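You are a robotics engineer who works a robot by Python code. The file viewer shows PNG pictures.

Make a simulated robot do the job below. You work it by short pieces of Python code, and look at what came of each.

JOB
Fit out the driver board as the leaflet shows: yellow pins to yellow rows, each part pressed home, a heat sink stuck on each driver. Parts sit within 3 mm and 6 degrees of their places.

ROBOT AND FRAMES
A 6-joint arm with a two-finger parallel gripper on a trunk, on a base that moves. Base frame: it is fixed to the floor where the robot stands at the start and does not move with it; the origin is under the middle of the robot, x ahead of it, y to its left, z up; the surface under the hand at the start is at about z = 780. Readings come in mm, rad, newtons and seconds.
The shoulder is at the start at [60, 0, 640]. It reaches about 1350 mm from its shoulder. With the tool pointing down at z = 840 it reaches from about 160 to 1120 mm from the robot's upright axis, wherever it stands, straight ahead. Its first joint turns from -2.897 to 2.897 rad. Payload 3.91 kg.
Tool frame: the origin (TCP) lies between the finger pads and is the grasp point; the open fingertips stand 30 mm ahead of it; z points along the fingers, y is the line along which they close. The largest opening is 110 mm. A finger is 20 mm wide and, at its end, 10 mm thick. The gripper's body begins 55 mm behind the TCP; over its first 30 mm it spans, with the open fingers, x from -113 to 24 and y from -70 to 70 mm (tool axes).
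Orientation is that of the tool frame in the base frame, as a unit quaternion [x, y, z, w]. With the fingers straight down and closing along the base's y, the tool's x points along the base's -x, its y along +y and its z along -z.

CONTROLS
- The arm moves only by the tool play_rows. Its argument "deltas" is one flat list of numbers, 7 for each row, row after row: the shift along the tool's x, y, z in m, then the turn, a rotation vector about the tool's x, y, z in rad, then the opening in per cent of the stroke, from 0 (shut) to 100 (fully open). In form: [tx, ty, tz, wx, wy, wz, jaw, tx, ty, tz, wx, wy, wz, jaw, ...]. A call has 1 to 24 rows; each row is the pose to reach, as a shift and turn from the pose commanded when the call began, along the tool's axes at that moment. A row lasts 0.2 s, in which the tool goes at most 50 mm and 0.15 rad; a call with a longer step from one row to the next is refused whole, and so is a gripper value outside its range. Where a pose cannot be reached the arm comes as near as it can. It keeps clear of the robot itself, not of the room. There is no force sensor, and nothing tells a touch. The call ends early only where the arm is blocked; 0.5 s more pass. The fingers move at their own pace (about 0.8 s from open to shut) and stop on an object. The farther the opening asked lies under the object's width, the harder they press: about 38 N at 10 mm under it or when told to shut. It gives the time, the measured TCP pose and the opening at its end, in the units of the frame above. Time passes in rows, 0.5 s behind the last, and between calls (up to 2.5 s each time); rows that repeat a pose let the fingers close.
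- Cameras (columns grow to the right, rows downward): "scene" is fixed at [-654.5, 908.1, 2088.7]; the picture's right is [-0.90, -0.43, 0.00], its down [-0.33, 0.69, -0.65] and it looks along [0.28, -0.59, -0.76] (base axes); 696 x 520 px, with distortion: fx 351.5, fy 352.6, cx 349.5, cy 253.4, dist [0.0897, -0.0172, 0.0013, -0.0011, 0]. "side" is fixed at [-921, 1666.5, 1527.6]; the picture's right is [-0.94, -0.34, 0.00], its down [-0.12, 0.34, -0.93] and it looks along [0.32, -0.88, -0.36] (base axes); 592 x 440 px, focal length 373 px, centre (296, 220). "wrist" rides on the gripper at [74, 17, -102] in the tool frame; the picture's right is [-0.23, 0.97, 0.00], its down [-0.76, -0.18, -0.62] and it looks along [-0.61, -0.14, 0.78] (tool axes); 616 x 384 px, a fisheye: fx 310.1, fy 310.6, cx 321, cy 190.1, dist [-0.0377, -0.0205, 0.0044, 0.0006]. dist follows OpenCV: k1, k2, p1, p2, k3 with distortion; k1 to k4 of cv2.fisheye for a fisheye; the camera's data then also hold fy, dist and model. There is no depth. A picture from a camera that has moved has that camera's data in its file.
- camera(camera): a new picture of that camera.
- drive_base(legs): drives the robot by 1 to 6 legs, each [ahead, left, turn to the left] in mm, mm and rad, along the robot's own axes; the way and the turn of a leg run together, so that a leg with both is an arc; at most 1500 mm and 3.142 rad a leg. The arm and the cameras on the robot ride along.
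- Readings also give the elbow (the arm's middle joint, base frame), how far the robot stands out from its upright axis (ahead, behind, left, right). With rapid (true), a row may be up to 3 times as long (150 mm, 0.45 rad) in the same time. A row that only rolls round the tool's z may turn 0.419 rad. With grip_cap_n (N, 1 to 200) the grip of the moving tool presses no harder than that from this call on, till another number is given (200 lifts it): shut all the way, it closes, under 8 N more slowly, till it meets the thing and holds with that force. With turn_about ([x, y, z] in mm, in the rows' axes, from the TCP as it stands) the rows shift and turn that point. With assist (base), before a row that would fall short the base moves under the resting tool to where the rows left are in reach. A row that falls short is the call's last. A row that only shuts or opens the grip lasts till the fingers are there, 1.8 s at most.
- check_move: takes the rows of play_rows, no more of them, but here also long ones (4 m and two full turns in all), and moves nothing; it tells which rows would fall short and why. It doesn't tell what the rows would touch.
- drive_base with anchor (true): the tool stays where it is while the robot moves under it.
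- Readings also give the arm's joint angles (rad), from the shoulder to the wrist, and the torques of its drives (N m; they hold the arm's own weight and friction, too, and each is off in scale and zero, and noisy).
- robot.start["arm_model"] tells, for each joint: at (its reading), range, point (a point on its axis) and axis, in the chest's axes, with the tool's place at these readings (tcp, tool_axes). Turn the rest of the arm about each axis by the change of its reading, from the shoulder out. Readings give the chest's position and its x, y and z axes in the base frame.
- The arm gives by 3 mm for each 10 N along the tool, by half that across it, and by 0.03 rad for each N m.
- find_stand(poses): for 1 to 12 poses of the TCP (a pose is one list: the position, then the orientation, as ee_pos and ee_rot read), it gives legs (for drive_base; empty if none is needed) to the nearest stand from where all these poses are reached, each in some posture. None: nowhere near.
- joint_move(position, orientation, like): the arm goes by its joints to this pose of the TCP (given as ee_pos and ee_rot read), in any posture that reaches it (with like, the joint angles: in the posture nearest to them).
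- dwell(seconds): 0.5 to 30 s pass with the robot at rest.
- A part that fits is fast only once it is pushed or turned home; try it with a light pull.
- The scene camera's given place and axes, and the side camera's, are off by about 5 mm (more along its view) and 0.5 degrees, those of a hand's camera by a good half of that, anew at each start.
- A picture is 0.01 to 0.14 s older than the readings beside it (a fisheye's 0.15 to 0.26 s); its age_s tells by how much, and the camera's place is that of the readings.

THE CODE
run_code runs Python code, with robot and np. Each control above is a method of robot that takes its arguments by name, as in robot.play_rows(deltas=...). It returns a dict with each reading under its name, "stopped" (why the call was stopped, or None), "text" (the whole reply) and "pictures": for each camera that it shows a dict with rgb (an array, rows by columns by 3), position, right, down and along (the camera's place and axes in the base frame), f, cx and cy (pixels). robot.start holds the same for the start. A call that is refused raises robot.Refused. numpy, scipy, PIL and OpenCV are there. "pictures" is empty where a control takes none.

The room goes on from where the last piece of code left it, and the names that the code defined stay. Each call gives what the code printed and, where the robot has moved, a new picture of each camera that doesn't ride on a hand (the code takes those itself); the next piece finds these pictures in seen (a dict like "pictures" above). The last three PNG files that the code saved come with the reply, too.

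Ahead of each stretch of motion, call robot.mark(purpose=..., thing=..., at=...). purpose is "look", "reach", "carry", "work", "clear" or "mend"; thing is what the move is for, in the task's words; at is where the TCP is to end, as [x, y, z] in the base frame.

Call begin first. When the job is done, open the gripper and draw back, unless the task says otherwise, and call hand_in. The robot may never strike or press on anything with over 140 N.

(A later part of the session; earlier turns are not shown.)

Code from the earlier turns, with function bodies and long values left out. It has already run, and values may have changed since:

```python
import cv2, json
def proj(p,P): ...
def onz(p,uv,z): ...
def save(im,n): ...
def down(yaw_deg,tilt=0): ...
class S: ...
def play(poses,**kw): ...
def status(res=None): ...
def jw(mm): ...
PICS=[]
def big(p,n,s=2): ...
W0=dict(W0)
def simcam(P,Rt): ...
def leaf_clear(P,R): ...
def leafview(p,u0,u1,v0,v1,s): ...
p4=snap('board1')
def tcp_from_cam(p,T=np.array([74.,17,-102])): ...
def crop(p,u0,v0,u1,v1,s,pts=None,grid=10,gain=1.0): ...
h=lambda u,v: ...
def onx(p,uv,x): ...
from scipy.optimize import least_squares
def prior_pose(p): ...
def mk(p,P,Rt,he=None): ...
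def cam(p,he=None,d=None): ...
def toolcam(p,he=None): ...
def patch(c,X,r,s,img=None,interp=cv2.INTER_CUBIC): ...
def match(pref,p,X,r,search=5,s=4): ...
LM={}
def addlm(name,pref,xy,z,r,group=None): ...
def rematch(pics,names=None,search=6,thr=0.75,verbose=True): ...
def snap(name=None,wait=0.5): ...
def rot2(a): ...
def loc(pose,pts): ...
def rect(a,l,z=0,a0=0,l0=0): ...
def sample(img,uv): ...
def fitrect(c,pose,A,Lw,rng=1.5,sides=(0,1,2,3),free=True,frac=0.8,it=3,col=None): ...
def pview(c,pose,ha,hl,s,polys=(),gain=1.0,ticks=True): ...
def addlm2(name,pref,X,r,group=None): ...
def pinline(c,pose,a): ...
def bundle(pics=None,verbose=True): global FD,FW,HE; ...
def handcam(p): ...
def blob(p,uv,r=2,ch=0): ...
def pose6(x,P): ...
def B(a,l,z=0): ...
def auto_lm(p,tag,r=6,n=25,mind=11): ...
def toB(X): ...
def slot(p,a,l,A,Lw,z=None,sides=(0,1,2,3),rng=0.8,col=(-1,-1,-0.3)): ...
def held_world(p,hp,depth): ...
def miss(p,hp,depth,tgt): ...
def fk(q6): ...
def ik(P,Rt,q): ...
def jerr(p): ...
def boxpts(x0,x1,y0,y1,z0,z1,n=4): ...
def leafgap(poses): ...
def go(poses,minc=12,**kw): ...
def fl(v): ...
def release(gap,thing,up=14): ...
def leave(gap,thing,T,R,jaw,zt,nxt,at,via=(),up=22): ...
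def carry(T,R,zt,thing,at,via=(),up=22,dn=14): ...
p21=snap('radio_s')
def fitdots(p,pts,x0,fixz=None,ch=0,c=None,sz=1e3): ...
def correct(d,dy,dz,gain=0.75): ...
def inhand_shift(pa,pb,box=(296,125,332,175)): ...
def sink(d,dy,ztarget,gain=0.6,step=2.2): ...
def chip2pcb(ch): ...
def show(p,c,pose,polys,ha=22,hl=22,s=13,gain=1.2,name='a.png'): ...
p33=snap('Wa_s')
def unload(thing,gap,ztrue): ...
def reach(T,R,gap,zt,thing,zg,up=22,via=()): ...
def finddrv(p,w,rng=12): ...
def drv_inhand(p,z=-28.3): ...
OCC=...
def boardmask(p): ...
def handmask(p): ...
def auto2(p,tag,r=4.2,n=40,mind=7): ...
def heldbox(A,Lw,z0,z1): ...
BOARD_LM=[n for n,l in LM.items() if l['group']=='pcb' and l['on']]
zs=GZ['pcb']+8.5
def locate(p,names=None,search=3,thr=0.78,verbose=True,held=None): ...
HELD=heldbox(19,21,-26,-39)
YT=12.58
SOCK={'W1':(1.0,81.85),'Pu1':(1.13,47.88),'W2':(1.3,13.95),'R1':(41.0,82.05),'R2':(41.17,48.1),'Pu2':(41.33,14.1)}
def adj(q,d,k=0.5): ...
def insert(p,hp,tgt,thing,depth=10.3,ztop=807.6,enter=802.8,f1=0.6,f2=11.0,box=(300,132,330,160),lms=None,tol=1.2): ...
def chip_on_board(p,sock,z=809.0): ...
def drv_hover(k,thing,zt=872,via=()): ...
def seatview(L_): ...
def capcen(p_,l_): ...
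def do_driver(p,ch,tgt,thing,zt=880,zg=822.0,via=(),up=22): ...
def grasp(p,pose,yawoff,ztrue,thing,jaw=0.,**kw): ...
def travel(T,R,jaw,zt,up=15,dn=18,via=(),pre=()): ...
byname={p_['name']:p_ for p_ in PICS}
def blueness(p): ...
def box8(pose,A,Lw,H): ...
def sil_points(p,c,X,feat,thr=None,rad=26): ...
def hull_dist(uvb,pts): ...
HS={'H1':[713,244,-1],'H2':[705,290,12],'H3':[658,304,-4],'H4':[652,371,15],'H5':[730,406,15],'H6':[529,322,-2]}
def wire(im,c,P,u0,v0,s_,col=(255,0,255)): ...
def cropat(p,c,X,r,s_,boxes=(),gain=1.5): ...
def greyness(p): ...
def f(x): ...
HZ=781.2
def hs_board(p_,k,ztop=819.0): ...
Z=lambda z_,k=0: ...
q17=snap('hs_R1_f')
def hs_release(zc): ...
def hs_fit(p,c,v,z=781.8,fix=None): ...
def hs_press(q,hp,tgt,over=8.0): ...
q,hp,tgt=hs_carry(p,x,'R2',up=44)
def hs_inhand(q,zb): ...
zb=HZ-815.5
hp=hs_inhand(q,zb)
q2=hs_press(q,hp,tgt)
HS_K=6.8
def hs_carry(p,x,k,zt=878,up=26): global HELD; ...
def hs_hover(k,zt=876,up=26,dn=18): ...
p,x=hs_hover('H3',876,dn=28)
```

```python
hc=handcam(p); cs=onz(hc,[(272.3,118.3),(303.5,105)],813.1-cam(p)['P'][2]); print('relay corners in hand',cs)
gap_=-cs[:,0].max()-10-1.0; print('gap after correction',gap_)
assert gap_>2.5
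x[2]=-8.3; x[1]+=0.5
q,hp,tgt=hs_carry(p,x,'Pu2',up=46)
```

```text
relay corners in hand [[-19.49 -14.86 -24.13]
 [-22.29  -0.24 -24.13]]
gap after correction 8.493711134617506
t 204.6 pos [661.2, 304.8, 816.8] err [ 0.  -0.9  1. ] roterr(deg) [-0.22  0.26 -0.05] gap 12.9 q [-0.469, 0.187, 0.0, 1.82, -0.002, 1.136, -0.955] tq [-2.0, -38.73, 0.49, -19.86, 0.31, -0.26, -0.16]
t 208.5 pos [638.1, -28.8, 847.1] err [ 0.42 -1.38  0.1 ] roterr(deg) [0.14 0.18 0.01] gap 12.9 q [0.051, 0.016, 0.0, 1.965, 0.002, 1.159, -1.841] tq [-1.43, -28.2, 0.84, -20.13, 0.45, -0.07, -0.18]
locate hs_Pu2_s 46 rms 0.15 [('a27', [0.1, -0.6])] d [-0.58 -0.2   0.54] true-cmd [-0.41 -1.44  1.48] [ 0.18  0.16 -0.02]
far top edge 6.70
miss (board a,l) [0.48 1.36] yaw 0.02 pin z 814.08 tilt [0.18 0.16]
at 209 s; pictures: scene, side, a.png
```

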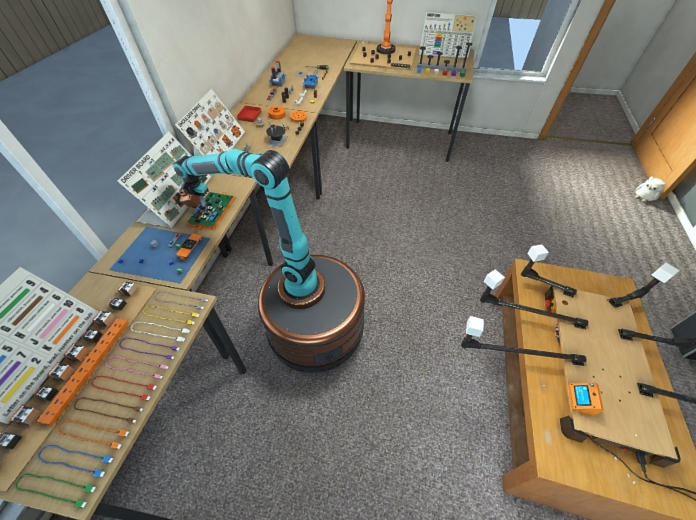

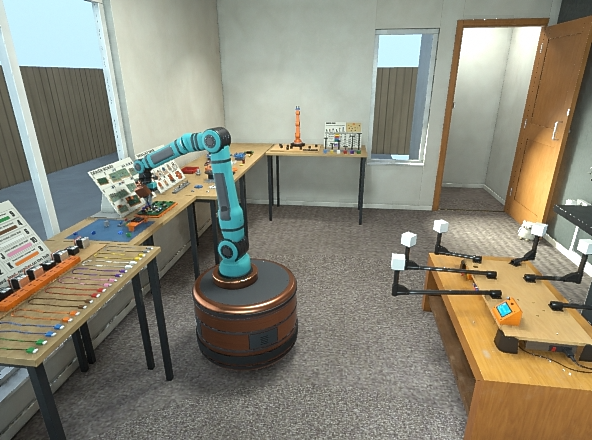

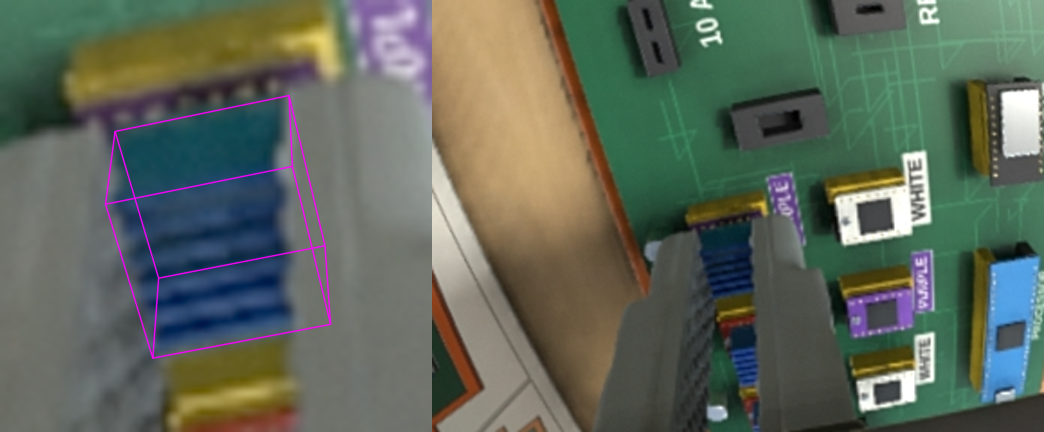

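```python
def hs_finish(q,hp,tgt,k,occ):
    q2=hs_press(q,hp,tgt); zc=cam(q2)['P'][2]
    hp2=hs_inhand(q2,820.1-zc-12.85); d,dy,z=miss(q2,hp2,11.8,tgt)
    save(hs_board(q2,k,820.1),'b.png')
    assert np.linalg.norm(d)<1.7 and 841<zc<844.6
    OCC[occ][4]=26; hs_release(zc)
hs_finish(q,hp,tgt,'Pu2','df2')
p,x=hs_hover('H4',876)
```

```text
miss (board a,l) [0.48 1.36] yaw 0.02 pin z 814.08 tilt [0.18 0.16]
locate hs_Pu2_p 44 rms 0.13 [('c14', [-0.3, -0.5])] d [ 0.04 -0.23  0.02] true-cmd [-1.44 -0.64  9.64] [ 0.08 -0.08 -0.02]
miss (board a,l) [ 0.85 -0.43] yaw 0.01 pin z 809.94 tilt [ 0.08 -0.08]
slip px [0.36 0.18 0.77] TCP z 844.34
t 210.2 pos [637.2, -27.5, 844.2] err [-0.62 -1.01  9.5 ] roterr(deg) [ 0.02 -0.16  0.07] gap 12.9 q [0.047, 0.017, 0.0, 1.974, 0.002, 1.147, -1.838] tq [-2.24, -14.97, 0.38, -8.74, 0.59, 0.25, -0.16]
far top edge 7.95
miss (board a,l) [ 0.86 -1.69] yaw 0.01 pin z 808.30 tilt [ 0.08 -0.08]
Traceback (most recent call last):
  File "code96", line 8, in <module>
    hs_finish(q,hp,tgt,'Pu2','df2')
    ~~~~~~~~~^^^^^^^^^^^^^^^^^^^^^^
  File "code96", line 6, in hs_finish
    assert np.linalg.norm(d)<1.7 and 841<zc<844.6
           ^^^^^^^^^^^^^^^^^^^^^^^^^^^^^^^^^^^^^^
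AssertionError
at 210 s; pictures: scene, side, b.png
```

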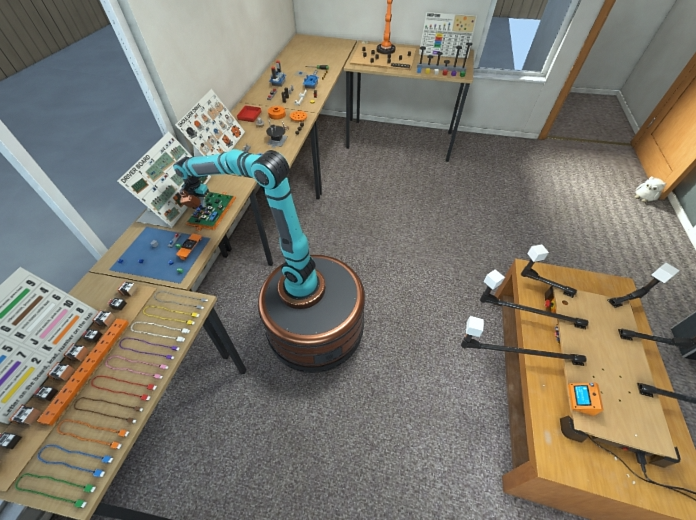

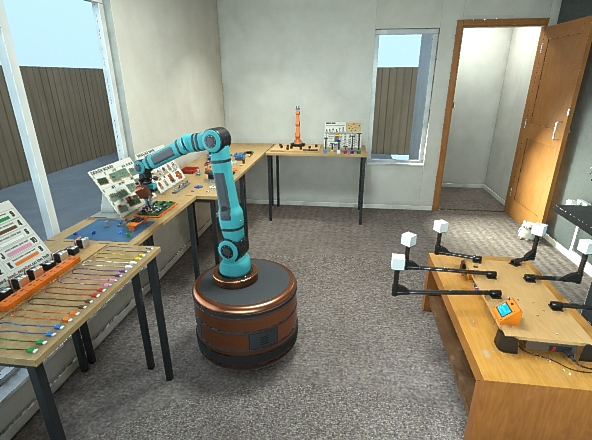

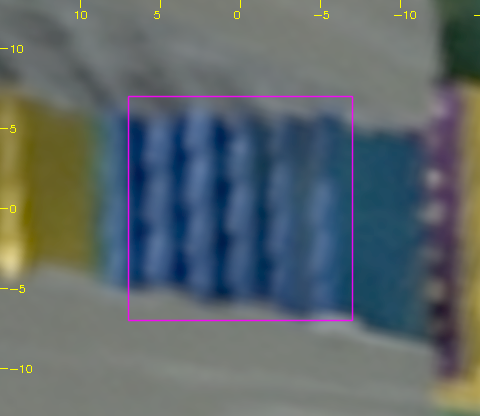

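```python
HS_K=7.2
OCC['df2'][4]=26; hs_release(844.3)
p,x=hs_hover('H4',876)
```

```text
t 215.5 pos [653.7, 372.9, 835.6] err [-0.93 -0.05 -0.4 ] roterr(deg) [ 0.16  0.02 -0.26] gap 21.8 q [-0.56, 0.216, 0.0, 1.744, 0.002, 1.178, -1.276] tq [-1.72, -40.53, 0.58, -20.15, 0.34, -0.15, -0.14]
H4 [654.6  373.37  15.61] moved [-0.03  0.43  0.24] 0.2358044028044075
at 215 s; pictures: scene, side, a.png
```

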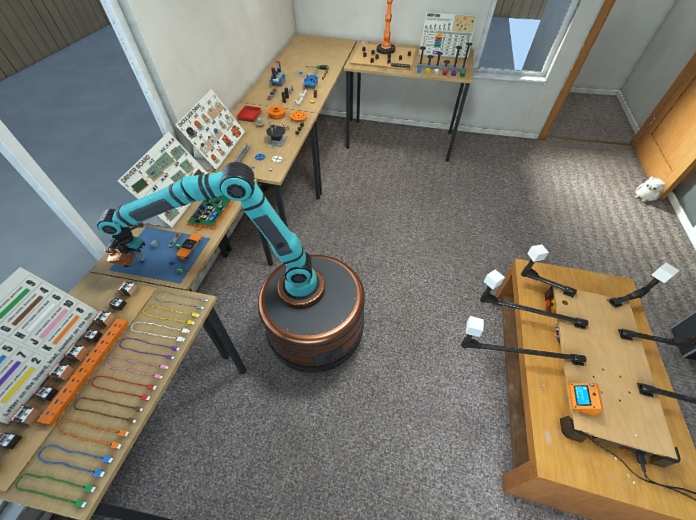

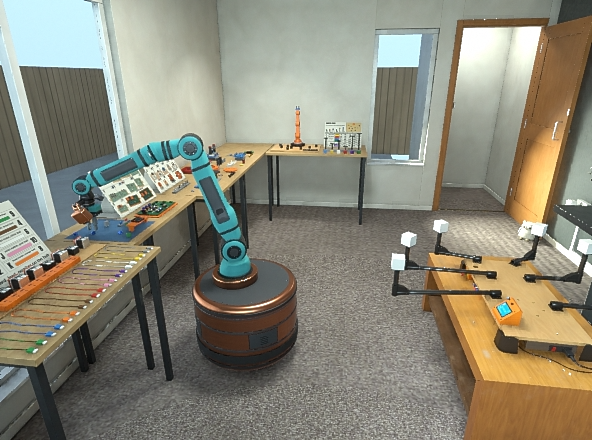

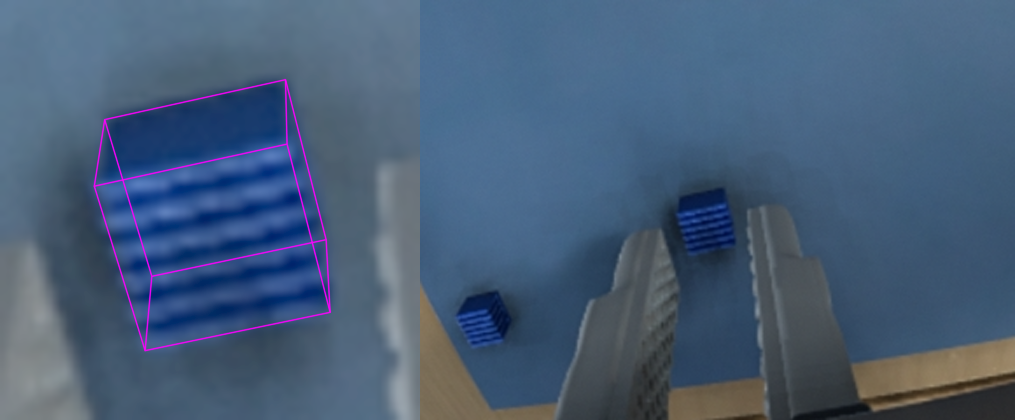

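```python
DOFF={'W1':(0.3,0.0),'Pu1':(0.3,0.1),'W2':(-0.5,-0.1)}
def hs_carry(p,x,k,zt=878,up=26):
    global HELD
    HELD=heldbox(18,15,-21,-36)
    grasp(p,[x[0],x[1],0,x[2]],90,816.5,'heat sink'); assert 11.5<S.last['finger_gap']<15
    tgt=(SOCK[k][0]+DOFF[k][0],SOCK[k][1]+DOFF[k][1],YT+90); T=B(tgt[0],tgt[1],847.3)+[0.5,0,0]
    carry(T,down(YT+90),zt,'heat sink',np.r_[T[:2],843],up=up,dn=19)
    q=snap('hs_'+k+'_s'); status(); locate(q); hp=hs_inhand(q,-35.95); miss(q,hp,11.8,tgt)
    save(np.hstack([cropat(q,handcam(q),[0,0,-30],36,6,[box8((hp[0],0,hp[2]-11.8,0),14,14,11.8)]),cv2.resize(q['rgb'][0:240,150:490],(612,432),interpolation=cv2.INTER_CUBIC)]),'a.png')
    return q,hp,tgt
q,hp,tgt=hs_carry(p,x,'W1',up=30)
```

```text
t 216.9 pos [655.1, 373.5, 813.8] err [-0.39  0.09 -2.  ] roterr(deg) [ 0.05  0.25 -0.08] gap 12.6 q [-0.56, 0.232, 0.0, 1.765, 0.002, 1.147, -1.283] tq [-1.48, -41.19, 0.55, -20.09, 0.41, -0.12, -0.22]
t 220.9 pos [582.5, 31.4, 847.3] err [-1.83  1.15 -0.  ] roterr(deg) [-0.18  0.14  0.08] gap 12.6 q [-0.059, -0.073, 0.0, 2.063, 0.0, 1.15, -1.731] tq [-1.62, -22.0, 0.18, -19.77, 0.33, -0.13, -0.19]
locate hs_W1_s 16 rms 0.10 [] d [ 0.09 -0.26 -0.41] true-cmd [-2.03  1.24 -0.01] [-0.11  0.09  0.07]
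far top edge 8.15
miss (board a,l) [ 1.3  -2.44] yaw -0.07 pin z 812.39 tilt [-0.11  0.09]
at 221 s; pictures: scene, side, a.png
```

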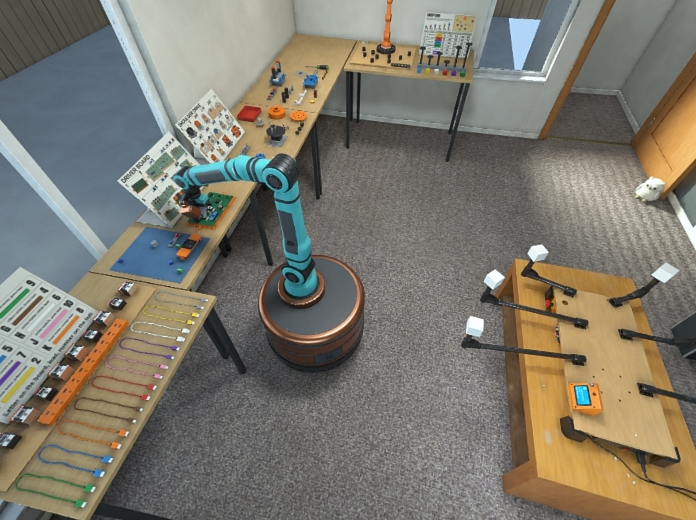

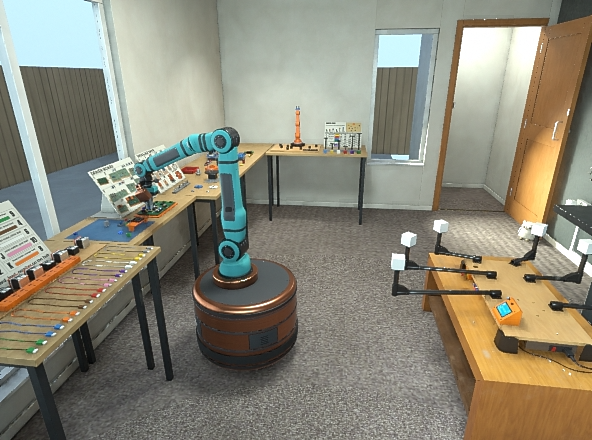

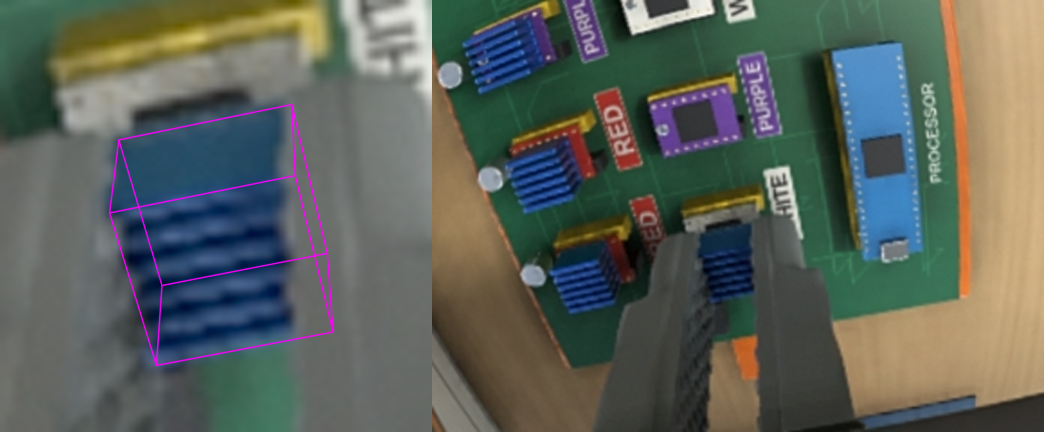

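```python
def hs_finish(q,hp,tgt,k,occ):
    q2=hs_press(q,hp,tgt); zc=cam(q2)['P'][2]
    hp2=hs_inhand(q2,820.1-zc-12.85); d,dy,z=miss(q2,hp2,11.8,tgt)
    save(hs_board(q2,k,820.1),'b.png')
    assert np.linalg.norm(d)<1.8 and 840<zc<845
    OCC[occ][4]=26; hs_release(zc)
hp=hs_inhand(q,-34.9)
hs_finish(q,hp,tgt,'W1','dn0')
p,x=hs_hover('H5',876)
```

```text
far top edge 7.50
miss (board a,l) [ 1.3  -1.79] yaw -0.07 pin z 813.44 tilt [-0.11  0.09]
locate hs_W1_p 14 rms 0.09 [] d [ 0.4  -0.69 -0.33] true-cmd [-1.54  0.73  7.4 ] [0.16 0.28 0.12]
miss (board a,l) [ 0.21 -0.12] yaw -0.08 pin z 807.70 tilt [0.16 0.28]
slip px [0.03 0.02 0.96] TCP z 841.55
t 222.7 pos [583.6, 30.4, 841.6] err [-1.78  1.19  7.45] roterr(deg) [0.22 0.27 0.22] gap 12.6 q [-0.054, -0.063, 0.0, 2.066, 0.003, 1.143, -1.738] tq [-0.15, -10.21, 0.36, -12.24, -0.3, -1.54, -0.21]
far top edge 7.05
miss (board a,l) [0.2  0.33] yaw -0.08 pin z 808.30 tilt [0.16 0.28]
t 228.1 pos [734.0, 412.4, 836.0] err [0.53 0.61 0.  ] roterr(deg) [-0.16 -0.02 -0.35] gap 21.9 q [-0.55, 0.36, 0.0, 1.541, -0.003, 1.237, -1.283] tq [-1.73, -49.47, 0.4, -20.44, 0.36, -0.17, -0.17]
H5 [733.77 412.52  12.95] moved [ 0.29  0.73 -2.36] 0.16040113452889093
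at 228 s; pictures: scene, side, b.png, a.png
```

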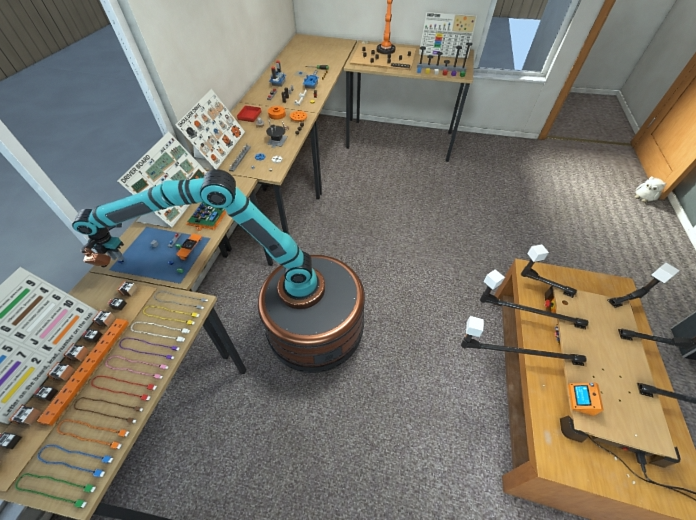

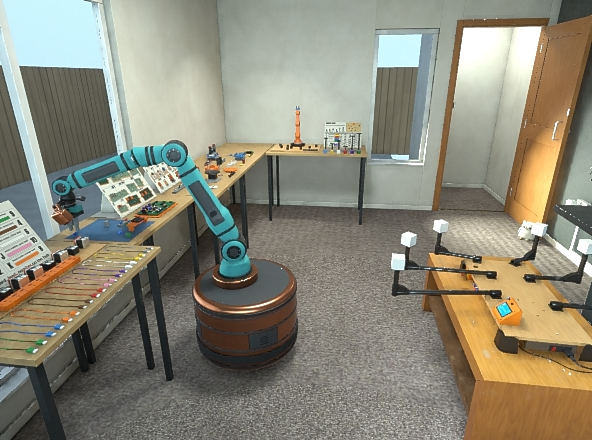

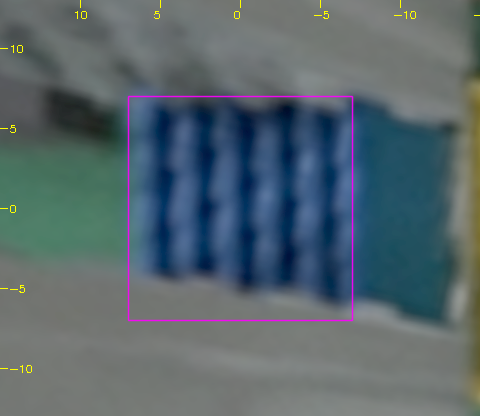

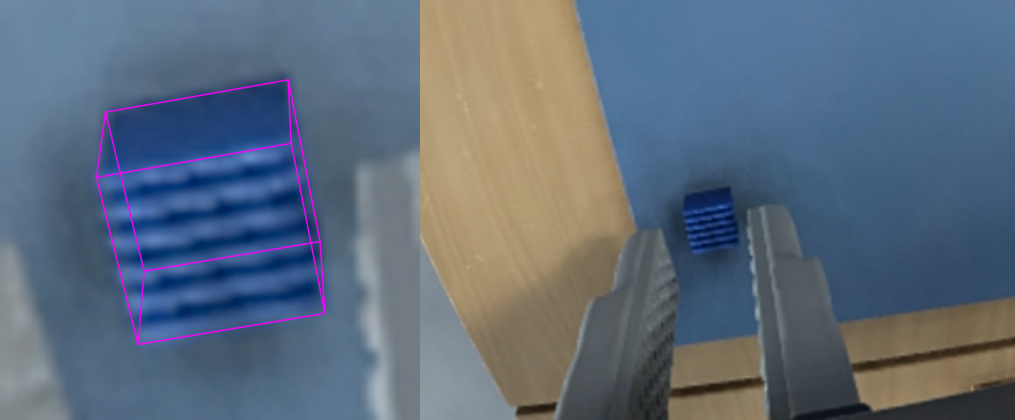

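```python
_grasp=grasp
def grasp(*a,**k):
    _grasp(*a,**k); S.gz=S.last['ee_pos'][2]
x[2]=13.5
q,hp,tgt=hs_carry(p,x,'Pu1',up=30)
print(S.gz); hp=hs_inhand(q,-35.6-0.55*(S.gz-815.4))
```

```text
t 229.5 pos [734.0, 411.5, 816.5] err [ 0.18 -0.67  0.7 ] roterr(deg) [-0.34  0.12 -0.01] gap 12.7 q [-0.55, 0.37, 0.0, 1.562, -0.005, 1.21, -1.258] tq [-1.78, -50.43, 0.62, -20.61, 0.38, -0.1, -0.22]
t 234.1 pos [591.9, -3.6, 851.2] err [ 0.22 -0.78  3.9 ] roterr(deg) [-0.16 -0.02 -0.24] gap 12.7 q [0.007, -0.061, 0.0, 2.047, 0.0, 1.155, -1.794] tq [-1.84, -22.59, 0.56, -20.27, 0.39, -0.04, -0.21]
locate hs_Pu1_s 27 rms 0.14 [('c14', [-0.3, -0.7])] d [-0.32 -0.56 -0.8 ] true-cmd [-0.62 -0.74  2.18] [-0.07  0.07 -0.24]
far top edge 7.65
miss (board a,l) [0.33 0.28] yaw 0.24 pin z 814.58 tilt [-0.07  0.07]
816.5
far top edge 7.80
at 234 s; pictures: scene, side, a.png
```

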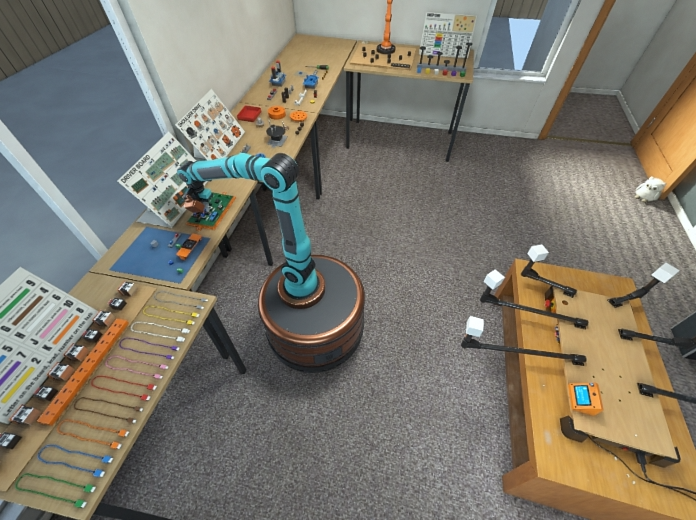

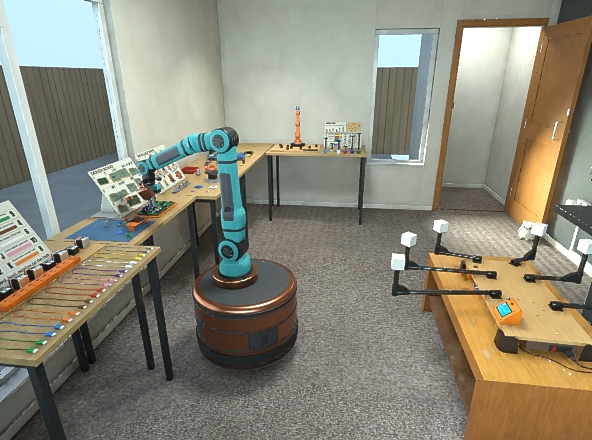

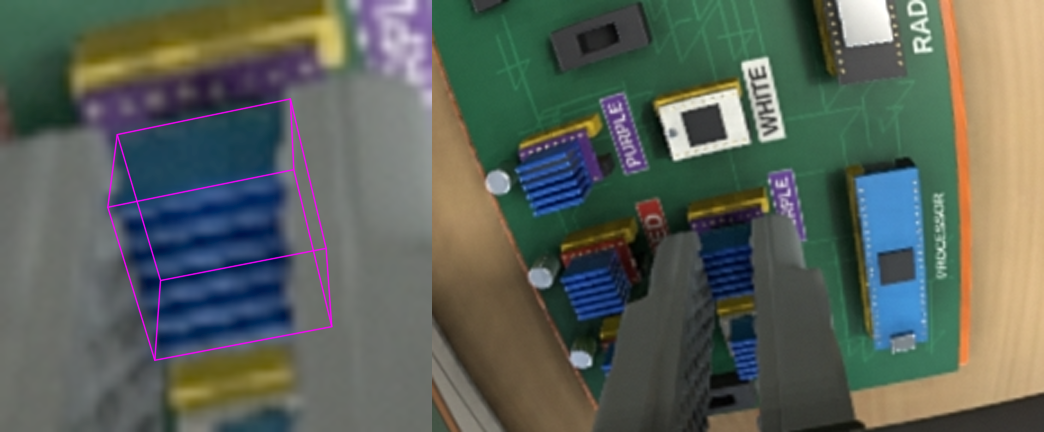

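```python
hs_finish(q,hp,tgt,'Pu1','dn1')
p,x=hs_hover('H6',886,dn=26)
```

```text
miss (board a,l) [0.33 0.13] yaw 0.24 pin z 814.33 tilt [-0.07  0.07]
locate hs_Pu1_p 28 rms 0.14 [('c14', [-0.3, -0.7])] d [-0.17 -0.02 -0.48] true-cmd [-0.96 -0.36  7.98] [ 0.01 -0.15 -0.39]
miss (board a,l) [ 0.27 -0.23] yaw 0.24 pin z 808.28 tilt [ 0.01 -0.15]
slip px [-0.03 -0.01  0.99] TCP z 843.43
t 235.7 pos [591.1, -3.9, 843.6] err [-0.76 -1.02  8.14] roterr(deg) [ 0.02 -0.16 -0.38] gap 12.7 q [0.005, -0.058, 0.0, 2.056, -0.002, 1.14, -1.792] tq [-2.51, -13.31, 0.4, -10.94, 0.72, 0.29, -0.14]
far top edge 8.10
miss (board a,l) [ 0.27 -0.53] yaw 0.24 pin z 808.30 tilt [ 0.01 -0.15]
t 240.9 pos [527.6, 322.4, 835.4] err [-1.41 -0.7  -0.6 ] roterr(deg) [-0.08  0.08 -0.12] gap 22.0 q [-0.606, 0.005, 0.0, 2.004, -0.003, 1.131, -0.916] tq [-1.64, -26.94, 0.5, -19.56, 0.36, -0.21, -0.14]
H6 [529.24 322.94  -2.74] moved [ 0.23 -0.16  0.05] 0.16622653210074123
at 241 s; pictures: scene, side, b.png, a.png
```

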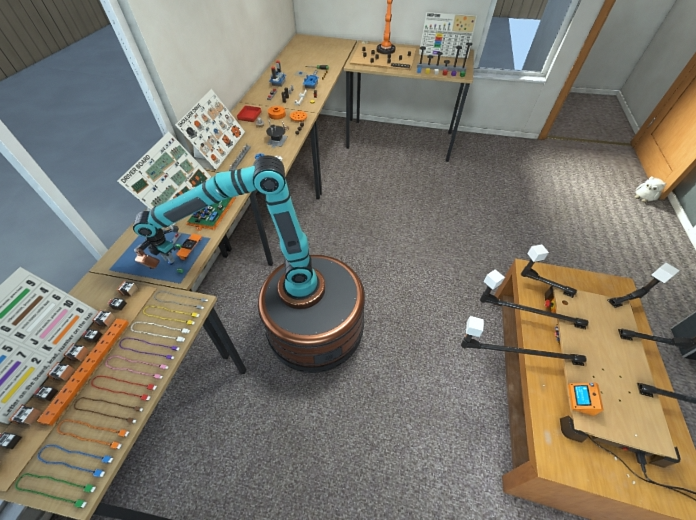

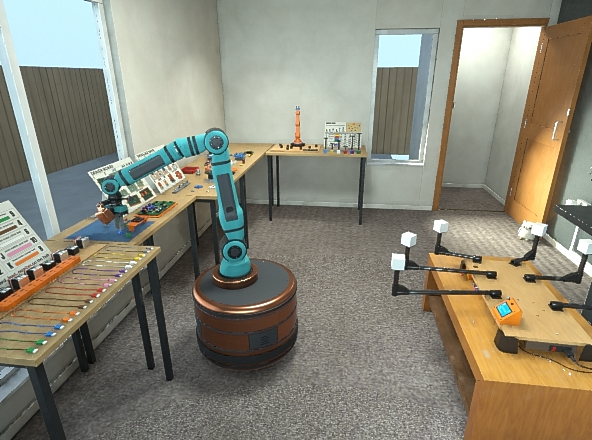

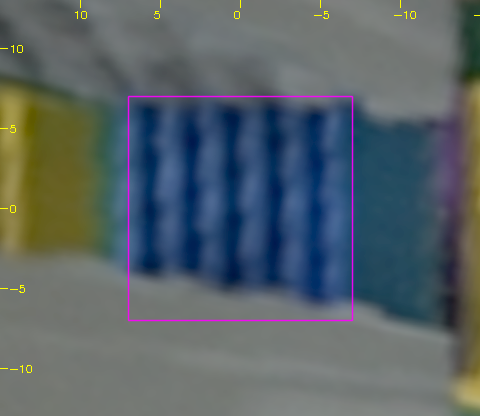

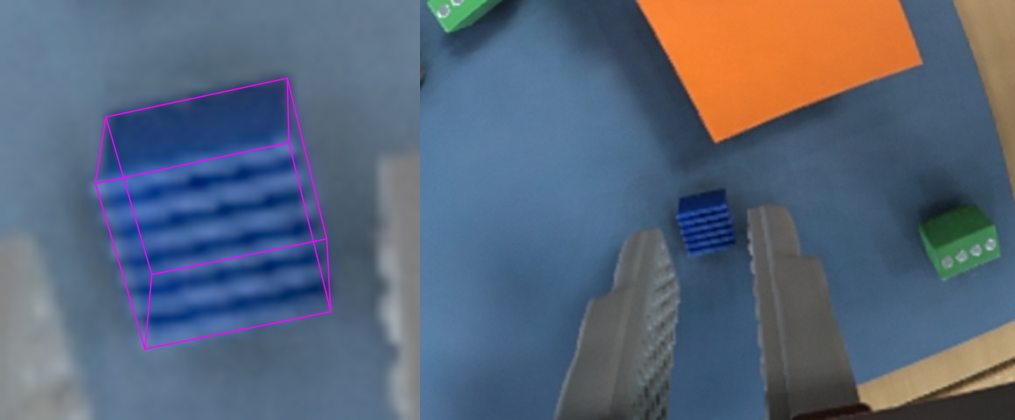

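```python
pH6=p
q,hp,tgt=hs_carry(p,x,'W2',zt=890,up=50)
print(S.gz); hp=hs_inhand(q,-35.6-0.55*(S.gz-815.4)); pHW2=q
```

```text
t 242.5 pos [528.5, 322.4, 814.3] err [-1.51 -0.6  -1.5 ] roterr(deg) [-0.16  0.   -0.17] gap 12.9 q [-0.606, 0.023, 0.0, 2.023, -0.003, 1.096, -0.916] tq [-1.29, -27.58, 0.55, -19.36, 0.44, -0.25, -0.22]
t 246.6 pos [599.4, -36.6, 846.1] err [ 1.07 -0.3  -1.2 ] roterr(deg) [ 0.23  0.11 -0.24] gap 12.9 q [0.07, -0.045, 0.0, 2.035, 0.003, 1.152, -1.859] tq [-1.51, -23.66, 0.38, -20.08, 0.43, -0.08, -0.19]
locate hs_W2_s 48 rms 0.30 [('a36', [0.6, 0.2]), ('c15', [-0.0, -1.0]), ('c23', [-0.7, -2.3])] d [-0.18 -0.86 -0.5 ] true-cmd [ 0.2  -0.67 -0.27] [ 0.18  0.11 -0.11]
far top edge 6.75
miss (board a,l) [-0.5   1.13] yaw 0.11 pin z 812.13 tilt [0.18 0.11]
814.3
far top edge 6.15
at 247 s; pictures: scene, side, a.png
```

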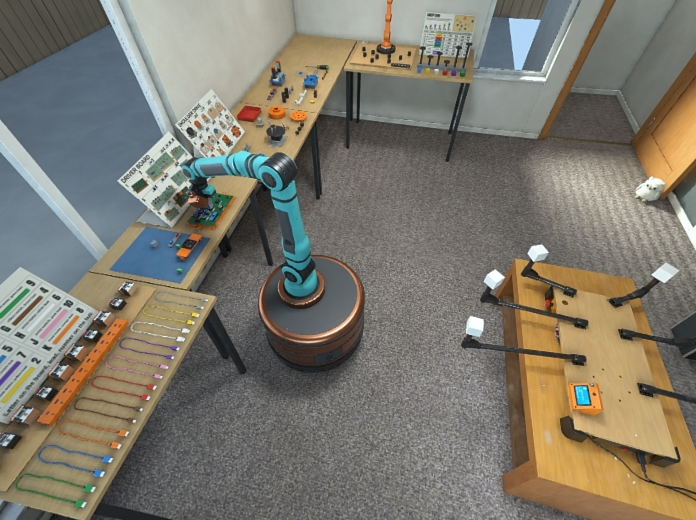

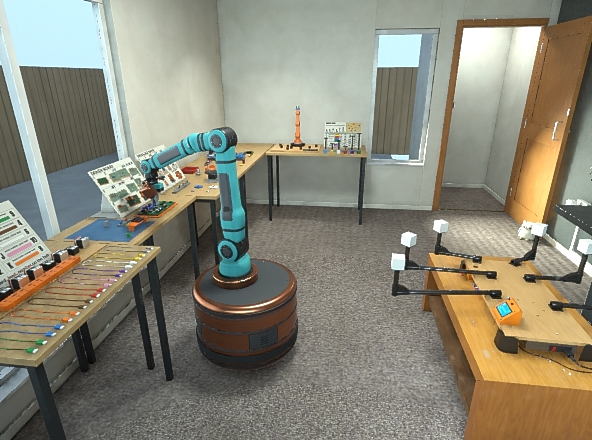

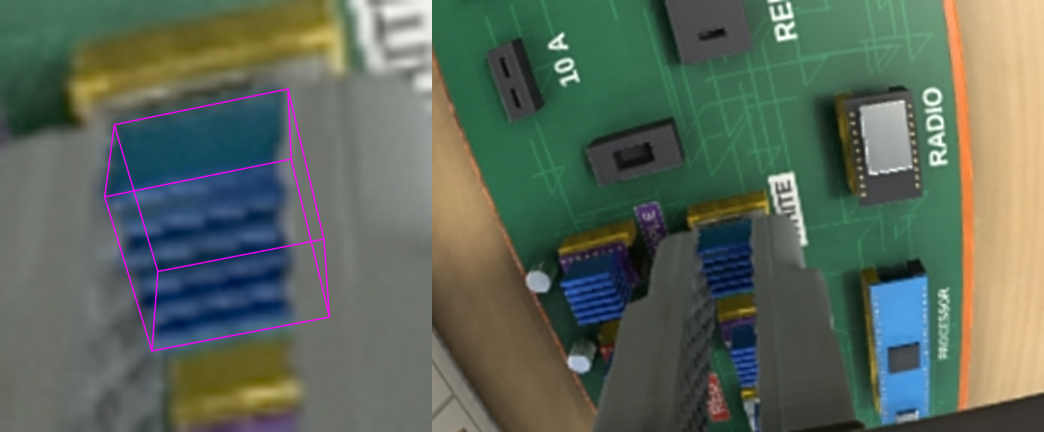

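```python
for n in ('c23','c15','c14'): LM[n]['on']=False; BOARD_LM.remove(n)
hs_finish(q,hp,tgt,'W2','dn2')
byname={p_['name']:p_ for p_ in PICS}
ims=[]
for n in ('mat1','nano_h3','Wa_h','H1_h'):
    p_=byname[n]; ims.append(np.vstack([cropat(p_,cam(p_),X,36,5,gain=1.3) for X in ([622,181,800],[612,229,800])]))
save(np.hstack(ims),'a.png')
```

```text
miss (board a,l) [-0.5   1.74] yaw 0.11 pin z 813.09 tilt [0.18 0.11]
locate hs_W2_p 43 rms 0.22 [('a27', [0.5, 1.6])] d [-0.75  0.29  0.1 ] true-cmd [-0.76  0.41  8.47] [ 0.03 -0.07 -0.19]
miss (board a,l) [ 0.5  -0.88] yaw 0.13 pin z 808.77 tilt [ 0.03 -0.07]
slip px [-0.03 -0.04  0.97] TCP z 842.71
t 248.3 pos [597.4, -35.1, 842.2] err [-0.25 -0.16  7.96] roterr(deg) [-0.07 -0.09 -0.14] gap 12.9 q [0.065, -0.045, 0.0, 2.044, 0.0, 1.14, -1.854] tq [-2.39, -11.43, 0.86, -8.98, 0.56, 0.0, -0.16]
far top edge 6.50
miss (board a,l) [ 0.5  -1.23] yaw 0.13 pin z 808.30 tilt [ 0.03 -0.07]
at 249 s; pictures: scene, side, b.png, a.png
```

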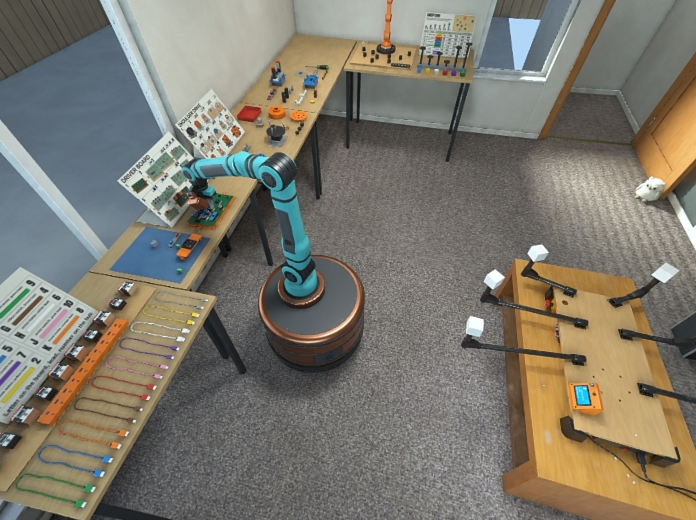

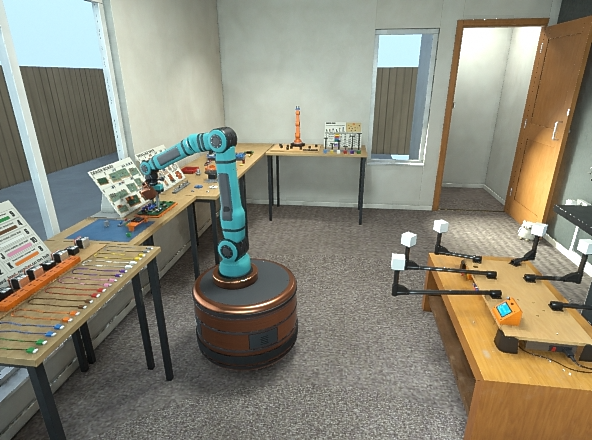

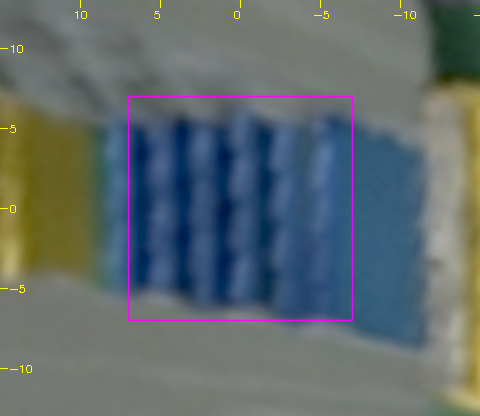

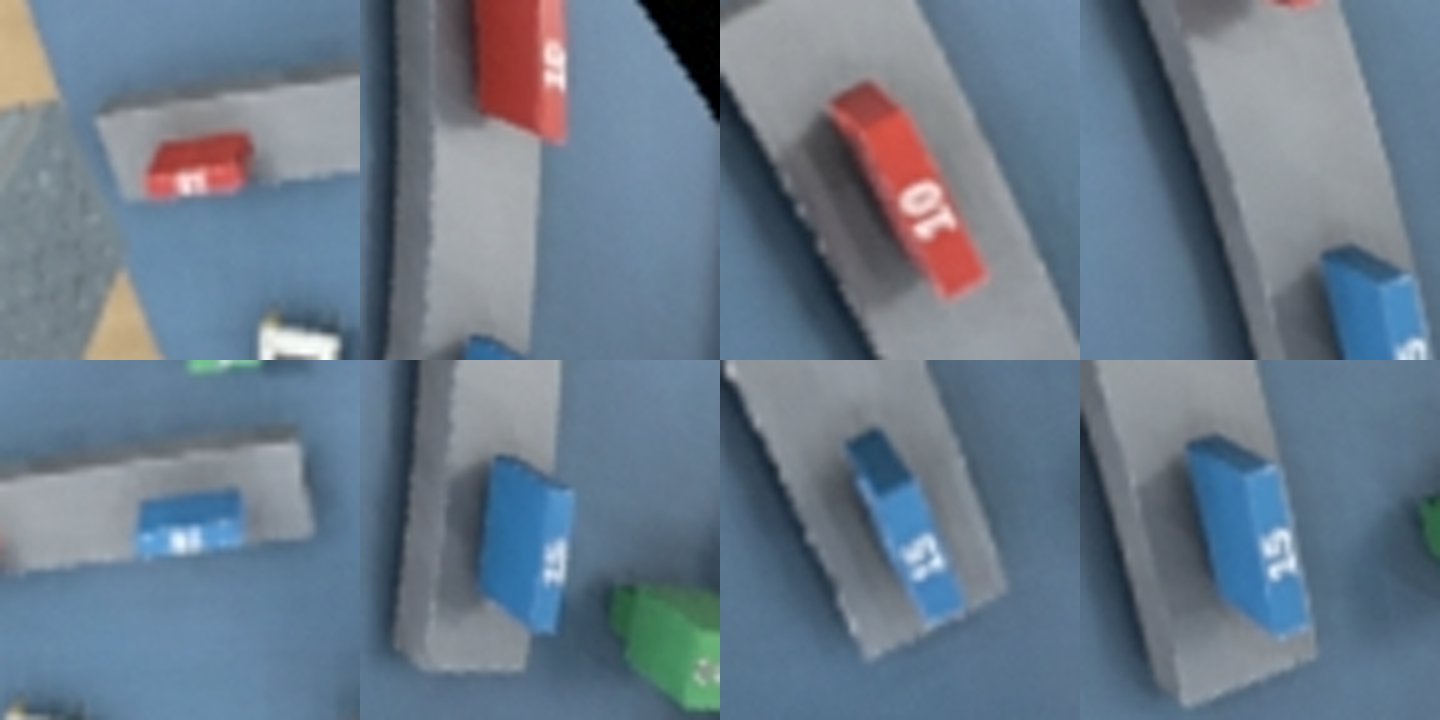

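```python
def uncrop(n,X,r,s_,pt):
    p_=byname[n]; u,v=np.round(proj(cam(p_),X)[0]).astype(int); u0=int(np.clip(u-r,0,616-2*r)); v0=int(np.clip(v-r,0,384-2*r))
    return np.array([u0+(pt[0]%360+.5)/s_-.5,v0+(pt[1]%360+.5)/s_-.5])
XR,XB=[622,181,800],[612,229,800]
# corners as (a sign, l sign, top)
FO=[('Wa_h','r',(1,-1,1),(849,128)),('Wa_h','r',(-1,-1,1),(890,109)),('Wa_h','r',(-1,1,1),(990,272)),('Wa_h','r',(1,1,1),(947,297)),('Wa_h','r',(1,-1,0),(829,101)),('Wa_h','r',(-1,-1,0),(868,82)),
('Wa_h','b',(1,-1,1),(877,499)),('Wa_h','b',(-1,-1,1),(912,480)),('Wa_h','b',(-1,1,1),(963,607)),('Wa_h','b',(1,1,1),(928,624)),('Wa_h','b',(1,-1,0),(846,445)),('Wa_h','b',(-1,-1,0),(877,428)),
('H1_h','b',(1,-1,1),(1245,477)),('H1_h','b',(-1,-1,1),(1277,466)),('H1_h','b',(-1,1,1),(1310,629)),('H1_h','b',(1,1,1),(1277,637)),('H1_h','b',(1,-1,0),(1187,444)),('H1_h','b',(-1,-1,0),(1217,434)),('H1_h','b',(1,1,0),(1220,588)),
('nano_h3','b',(-1,-1,1),(572,490)),('nano_h3','b',(-1,1,1),(554,632)),('nano_h3','b',(1,-1,0),(495,457)),('nano_h3','b',(1,1,0),(480,590)),('nano_h3','r',(-1,1,1),(565,143)),('nano_h3','r',(1,1,0),(477,109)),
('mat1','r',(1,-1,1),(150,198)),('mat1','r',(1,1,1),(243,190)),('mat1','r',(-1,1,0),(249,133)),('mat1','r',(-1,-1,0),(155,143)),('mat1','b',(1,1,1),(241,550)),('mat1','b',(1,-1,1),(138,559)),('mat1','b',(-1,1,0),(241,490))]
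FUV=[uncrop(n,XR if k=='r' else XB,36,5,pt) for n,k,_,pt in FO]; pn2=['Wa_h','H1_h','nano_h3','mat1']
def f(x):
    out=[x[10:]/0.6]
    for (n,k,sg,_),uv in zip(FO,FUV):
        o=x[0:3] if k=='r' else x[3:6]; j=pn2.index(n)
        X=loc((o[0],o[1],x[9],o[2]),[[sg[0]*x[6]/2,sg[1]*x[7]/2,(sg[2]-1)*x[8]]])-x[10+3*j:13+3*j]
        out.append((proj(cam(byname[n]),X)[0]-uv)/0.5)
    return np.concatenate(out)
s3=least_squares(f,np.r_[622,181,12,612,229,12,5,19,12,802,np.zeros(12)]); print(s3.x[:10],s3.x[10:],np.abs(s3.fun).max()*0.5)
FU=s3.x[:10].copy()
ims=[pview(cam(p_),(*B(48,-47)[:2],zs,YT),12,17,12,gain=2.0) for p_ in (p33,pHW2,p4)]
ims2=[pview(cam(p_),(*B(48,-86)[:2],zs,YT),12,17,12,gain=2.0) for p_ in (p21,W0,p4)]
save(np.vstack([np.hstack(ims),np.hstack(ims2)]),'a.png')
```

```text
[621.14 183.28  14.55 610.63 230.29  12.35   4.4   18.42  11.94 801.59] [ 0.3   0.05 -0.25  0.08  0.29  0.23 -0.11 -0.31  0.32 -0.27 -0.04 -0.3 ] 1.7628110030521071
at 249 s; pictures: a.png
```

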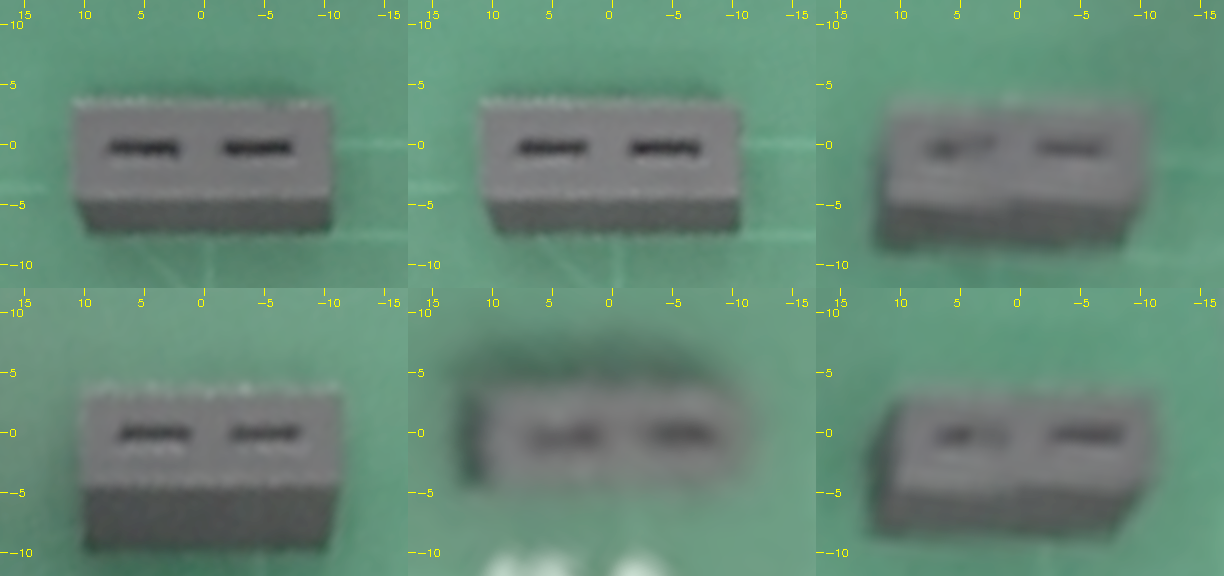

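```python
FZ=801.6
fb=np.array([FU[3],FU[4],FZ,FU[5]]); fr=np.array([FU[0],FU[1],FZ,13.5])
robot.mark(purpose='reach',thing='blue fuse',at=fl(np.r_[fb[:2],824.5]))
go(travel(np.r_[fb[:2],843],down(fb[3]+90),jw(14),876,up=26,dn=16))
p=snap('fb_h'); status()
ps,dm,e=fitrect(cam(p),fb,4.8,18.8,rng=1.5,sides=(0,2,3),it=4); print(ps,dm,e)
save(np.hstack([pview(cam(p),fb,12,20,16,[loc(ps,rect(*dm))],gain=1.2),cv2.resize(p['rgb'][0:240,150:490],(544,384),interpolation=cv2.INTER_CUBIC)]),'a.png')
```

```text
t 253.1 pos [610.4, 233.1, 846.2] err [-0.23  2.81  3.2 ] roterr(deg) [-0.09  0.07  0.15] gap 14.3 q [-0.4, 0.047, 0.0, 1.936, -0.002, 1.157, -1.386] tq [-1.92, -29.9, 0.44, -20.35, 0.35, -0.15, -0.16]
[610.45 230.29 801.6   12.56] [ 5.23 18.8 ] 0.135950376051643
at 253 s; pictures: scene, side, a.png
```

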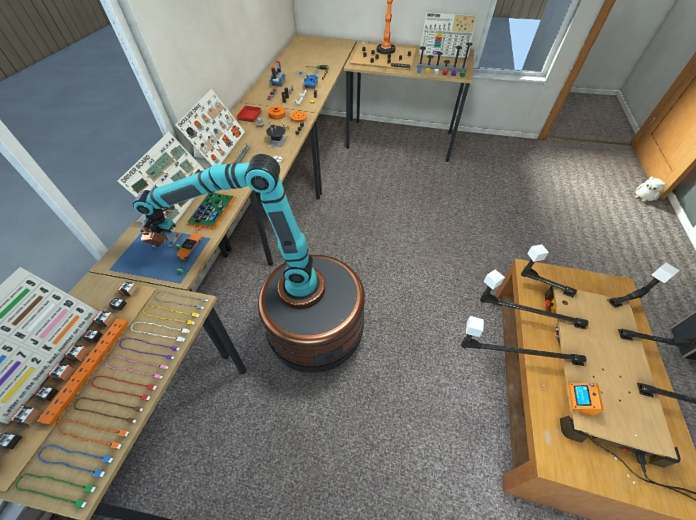

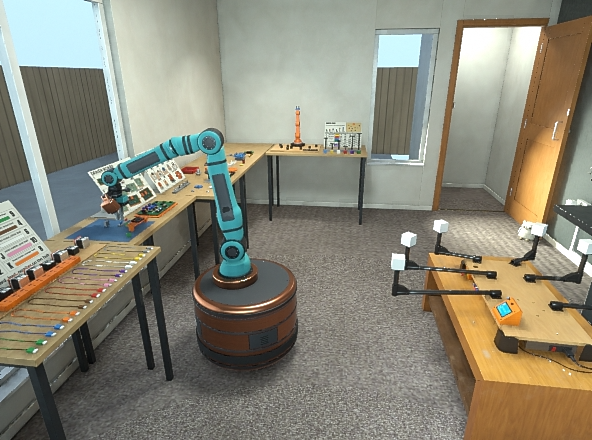

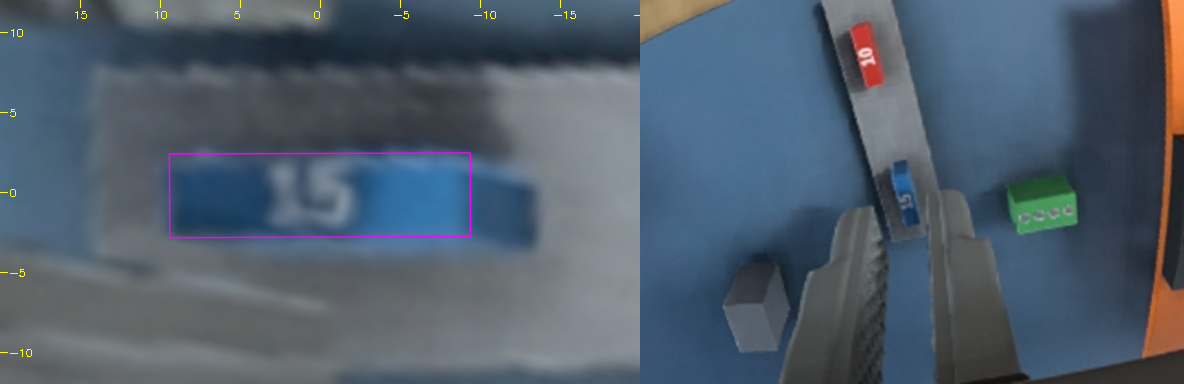

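```python
pfb=p
grasp(p,ps,90,824.3,'blue fuse'); assert 2<S.last['finger_gap']<6
robot.mark(purpose='carry',thing='blue fuse',at=fl(B(47.95,-85.55,838.3)))
P=S.p.copy(); play([(P+[0,0,k],S.R,0) for k in (2,6,11,16)])
p2_=snap('fb_l'); status()
ho=(615,206,789.6,12.5)
save(np.vstack([pview(cam(p_),ho,16,55,10,gain=1.2) for p_ in (p,p2_)]),'a.png')
save(crop(p2_,275,95,355,175,9,gain=1.5,grid=5),'b.png')
```

```text
t 254.5 pos [609.3, 231.1, 823.3] err [-1.46  1.93 -0.3 ] roterr(deg) [-0.11  0.23 -0.06] gap 3.9 q [-0.398, 0.059, 0.0, 1.963, -0.002, 1.121, -1.389] tq [-1.84, -29.49, 0.48, -19.52, 0.44, -0.26, -0.21]
t 256.2 pos [611.1, 229.4, 839.8] err [0.34 0.23 0.2 ] roterr(deg) [-0.11  0.23 -0.06] gap 3.9 q [-0.396, 0.051, 0.0, 1.941, -0.002, 1.15, -1.391] tq [-1.61, -29.67, 0.18, -19.92, 0.36, -0.18, -0.19]
at 256 s; pictures: scene, side, a.png, b.png
```

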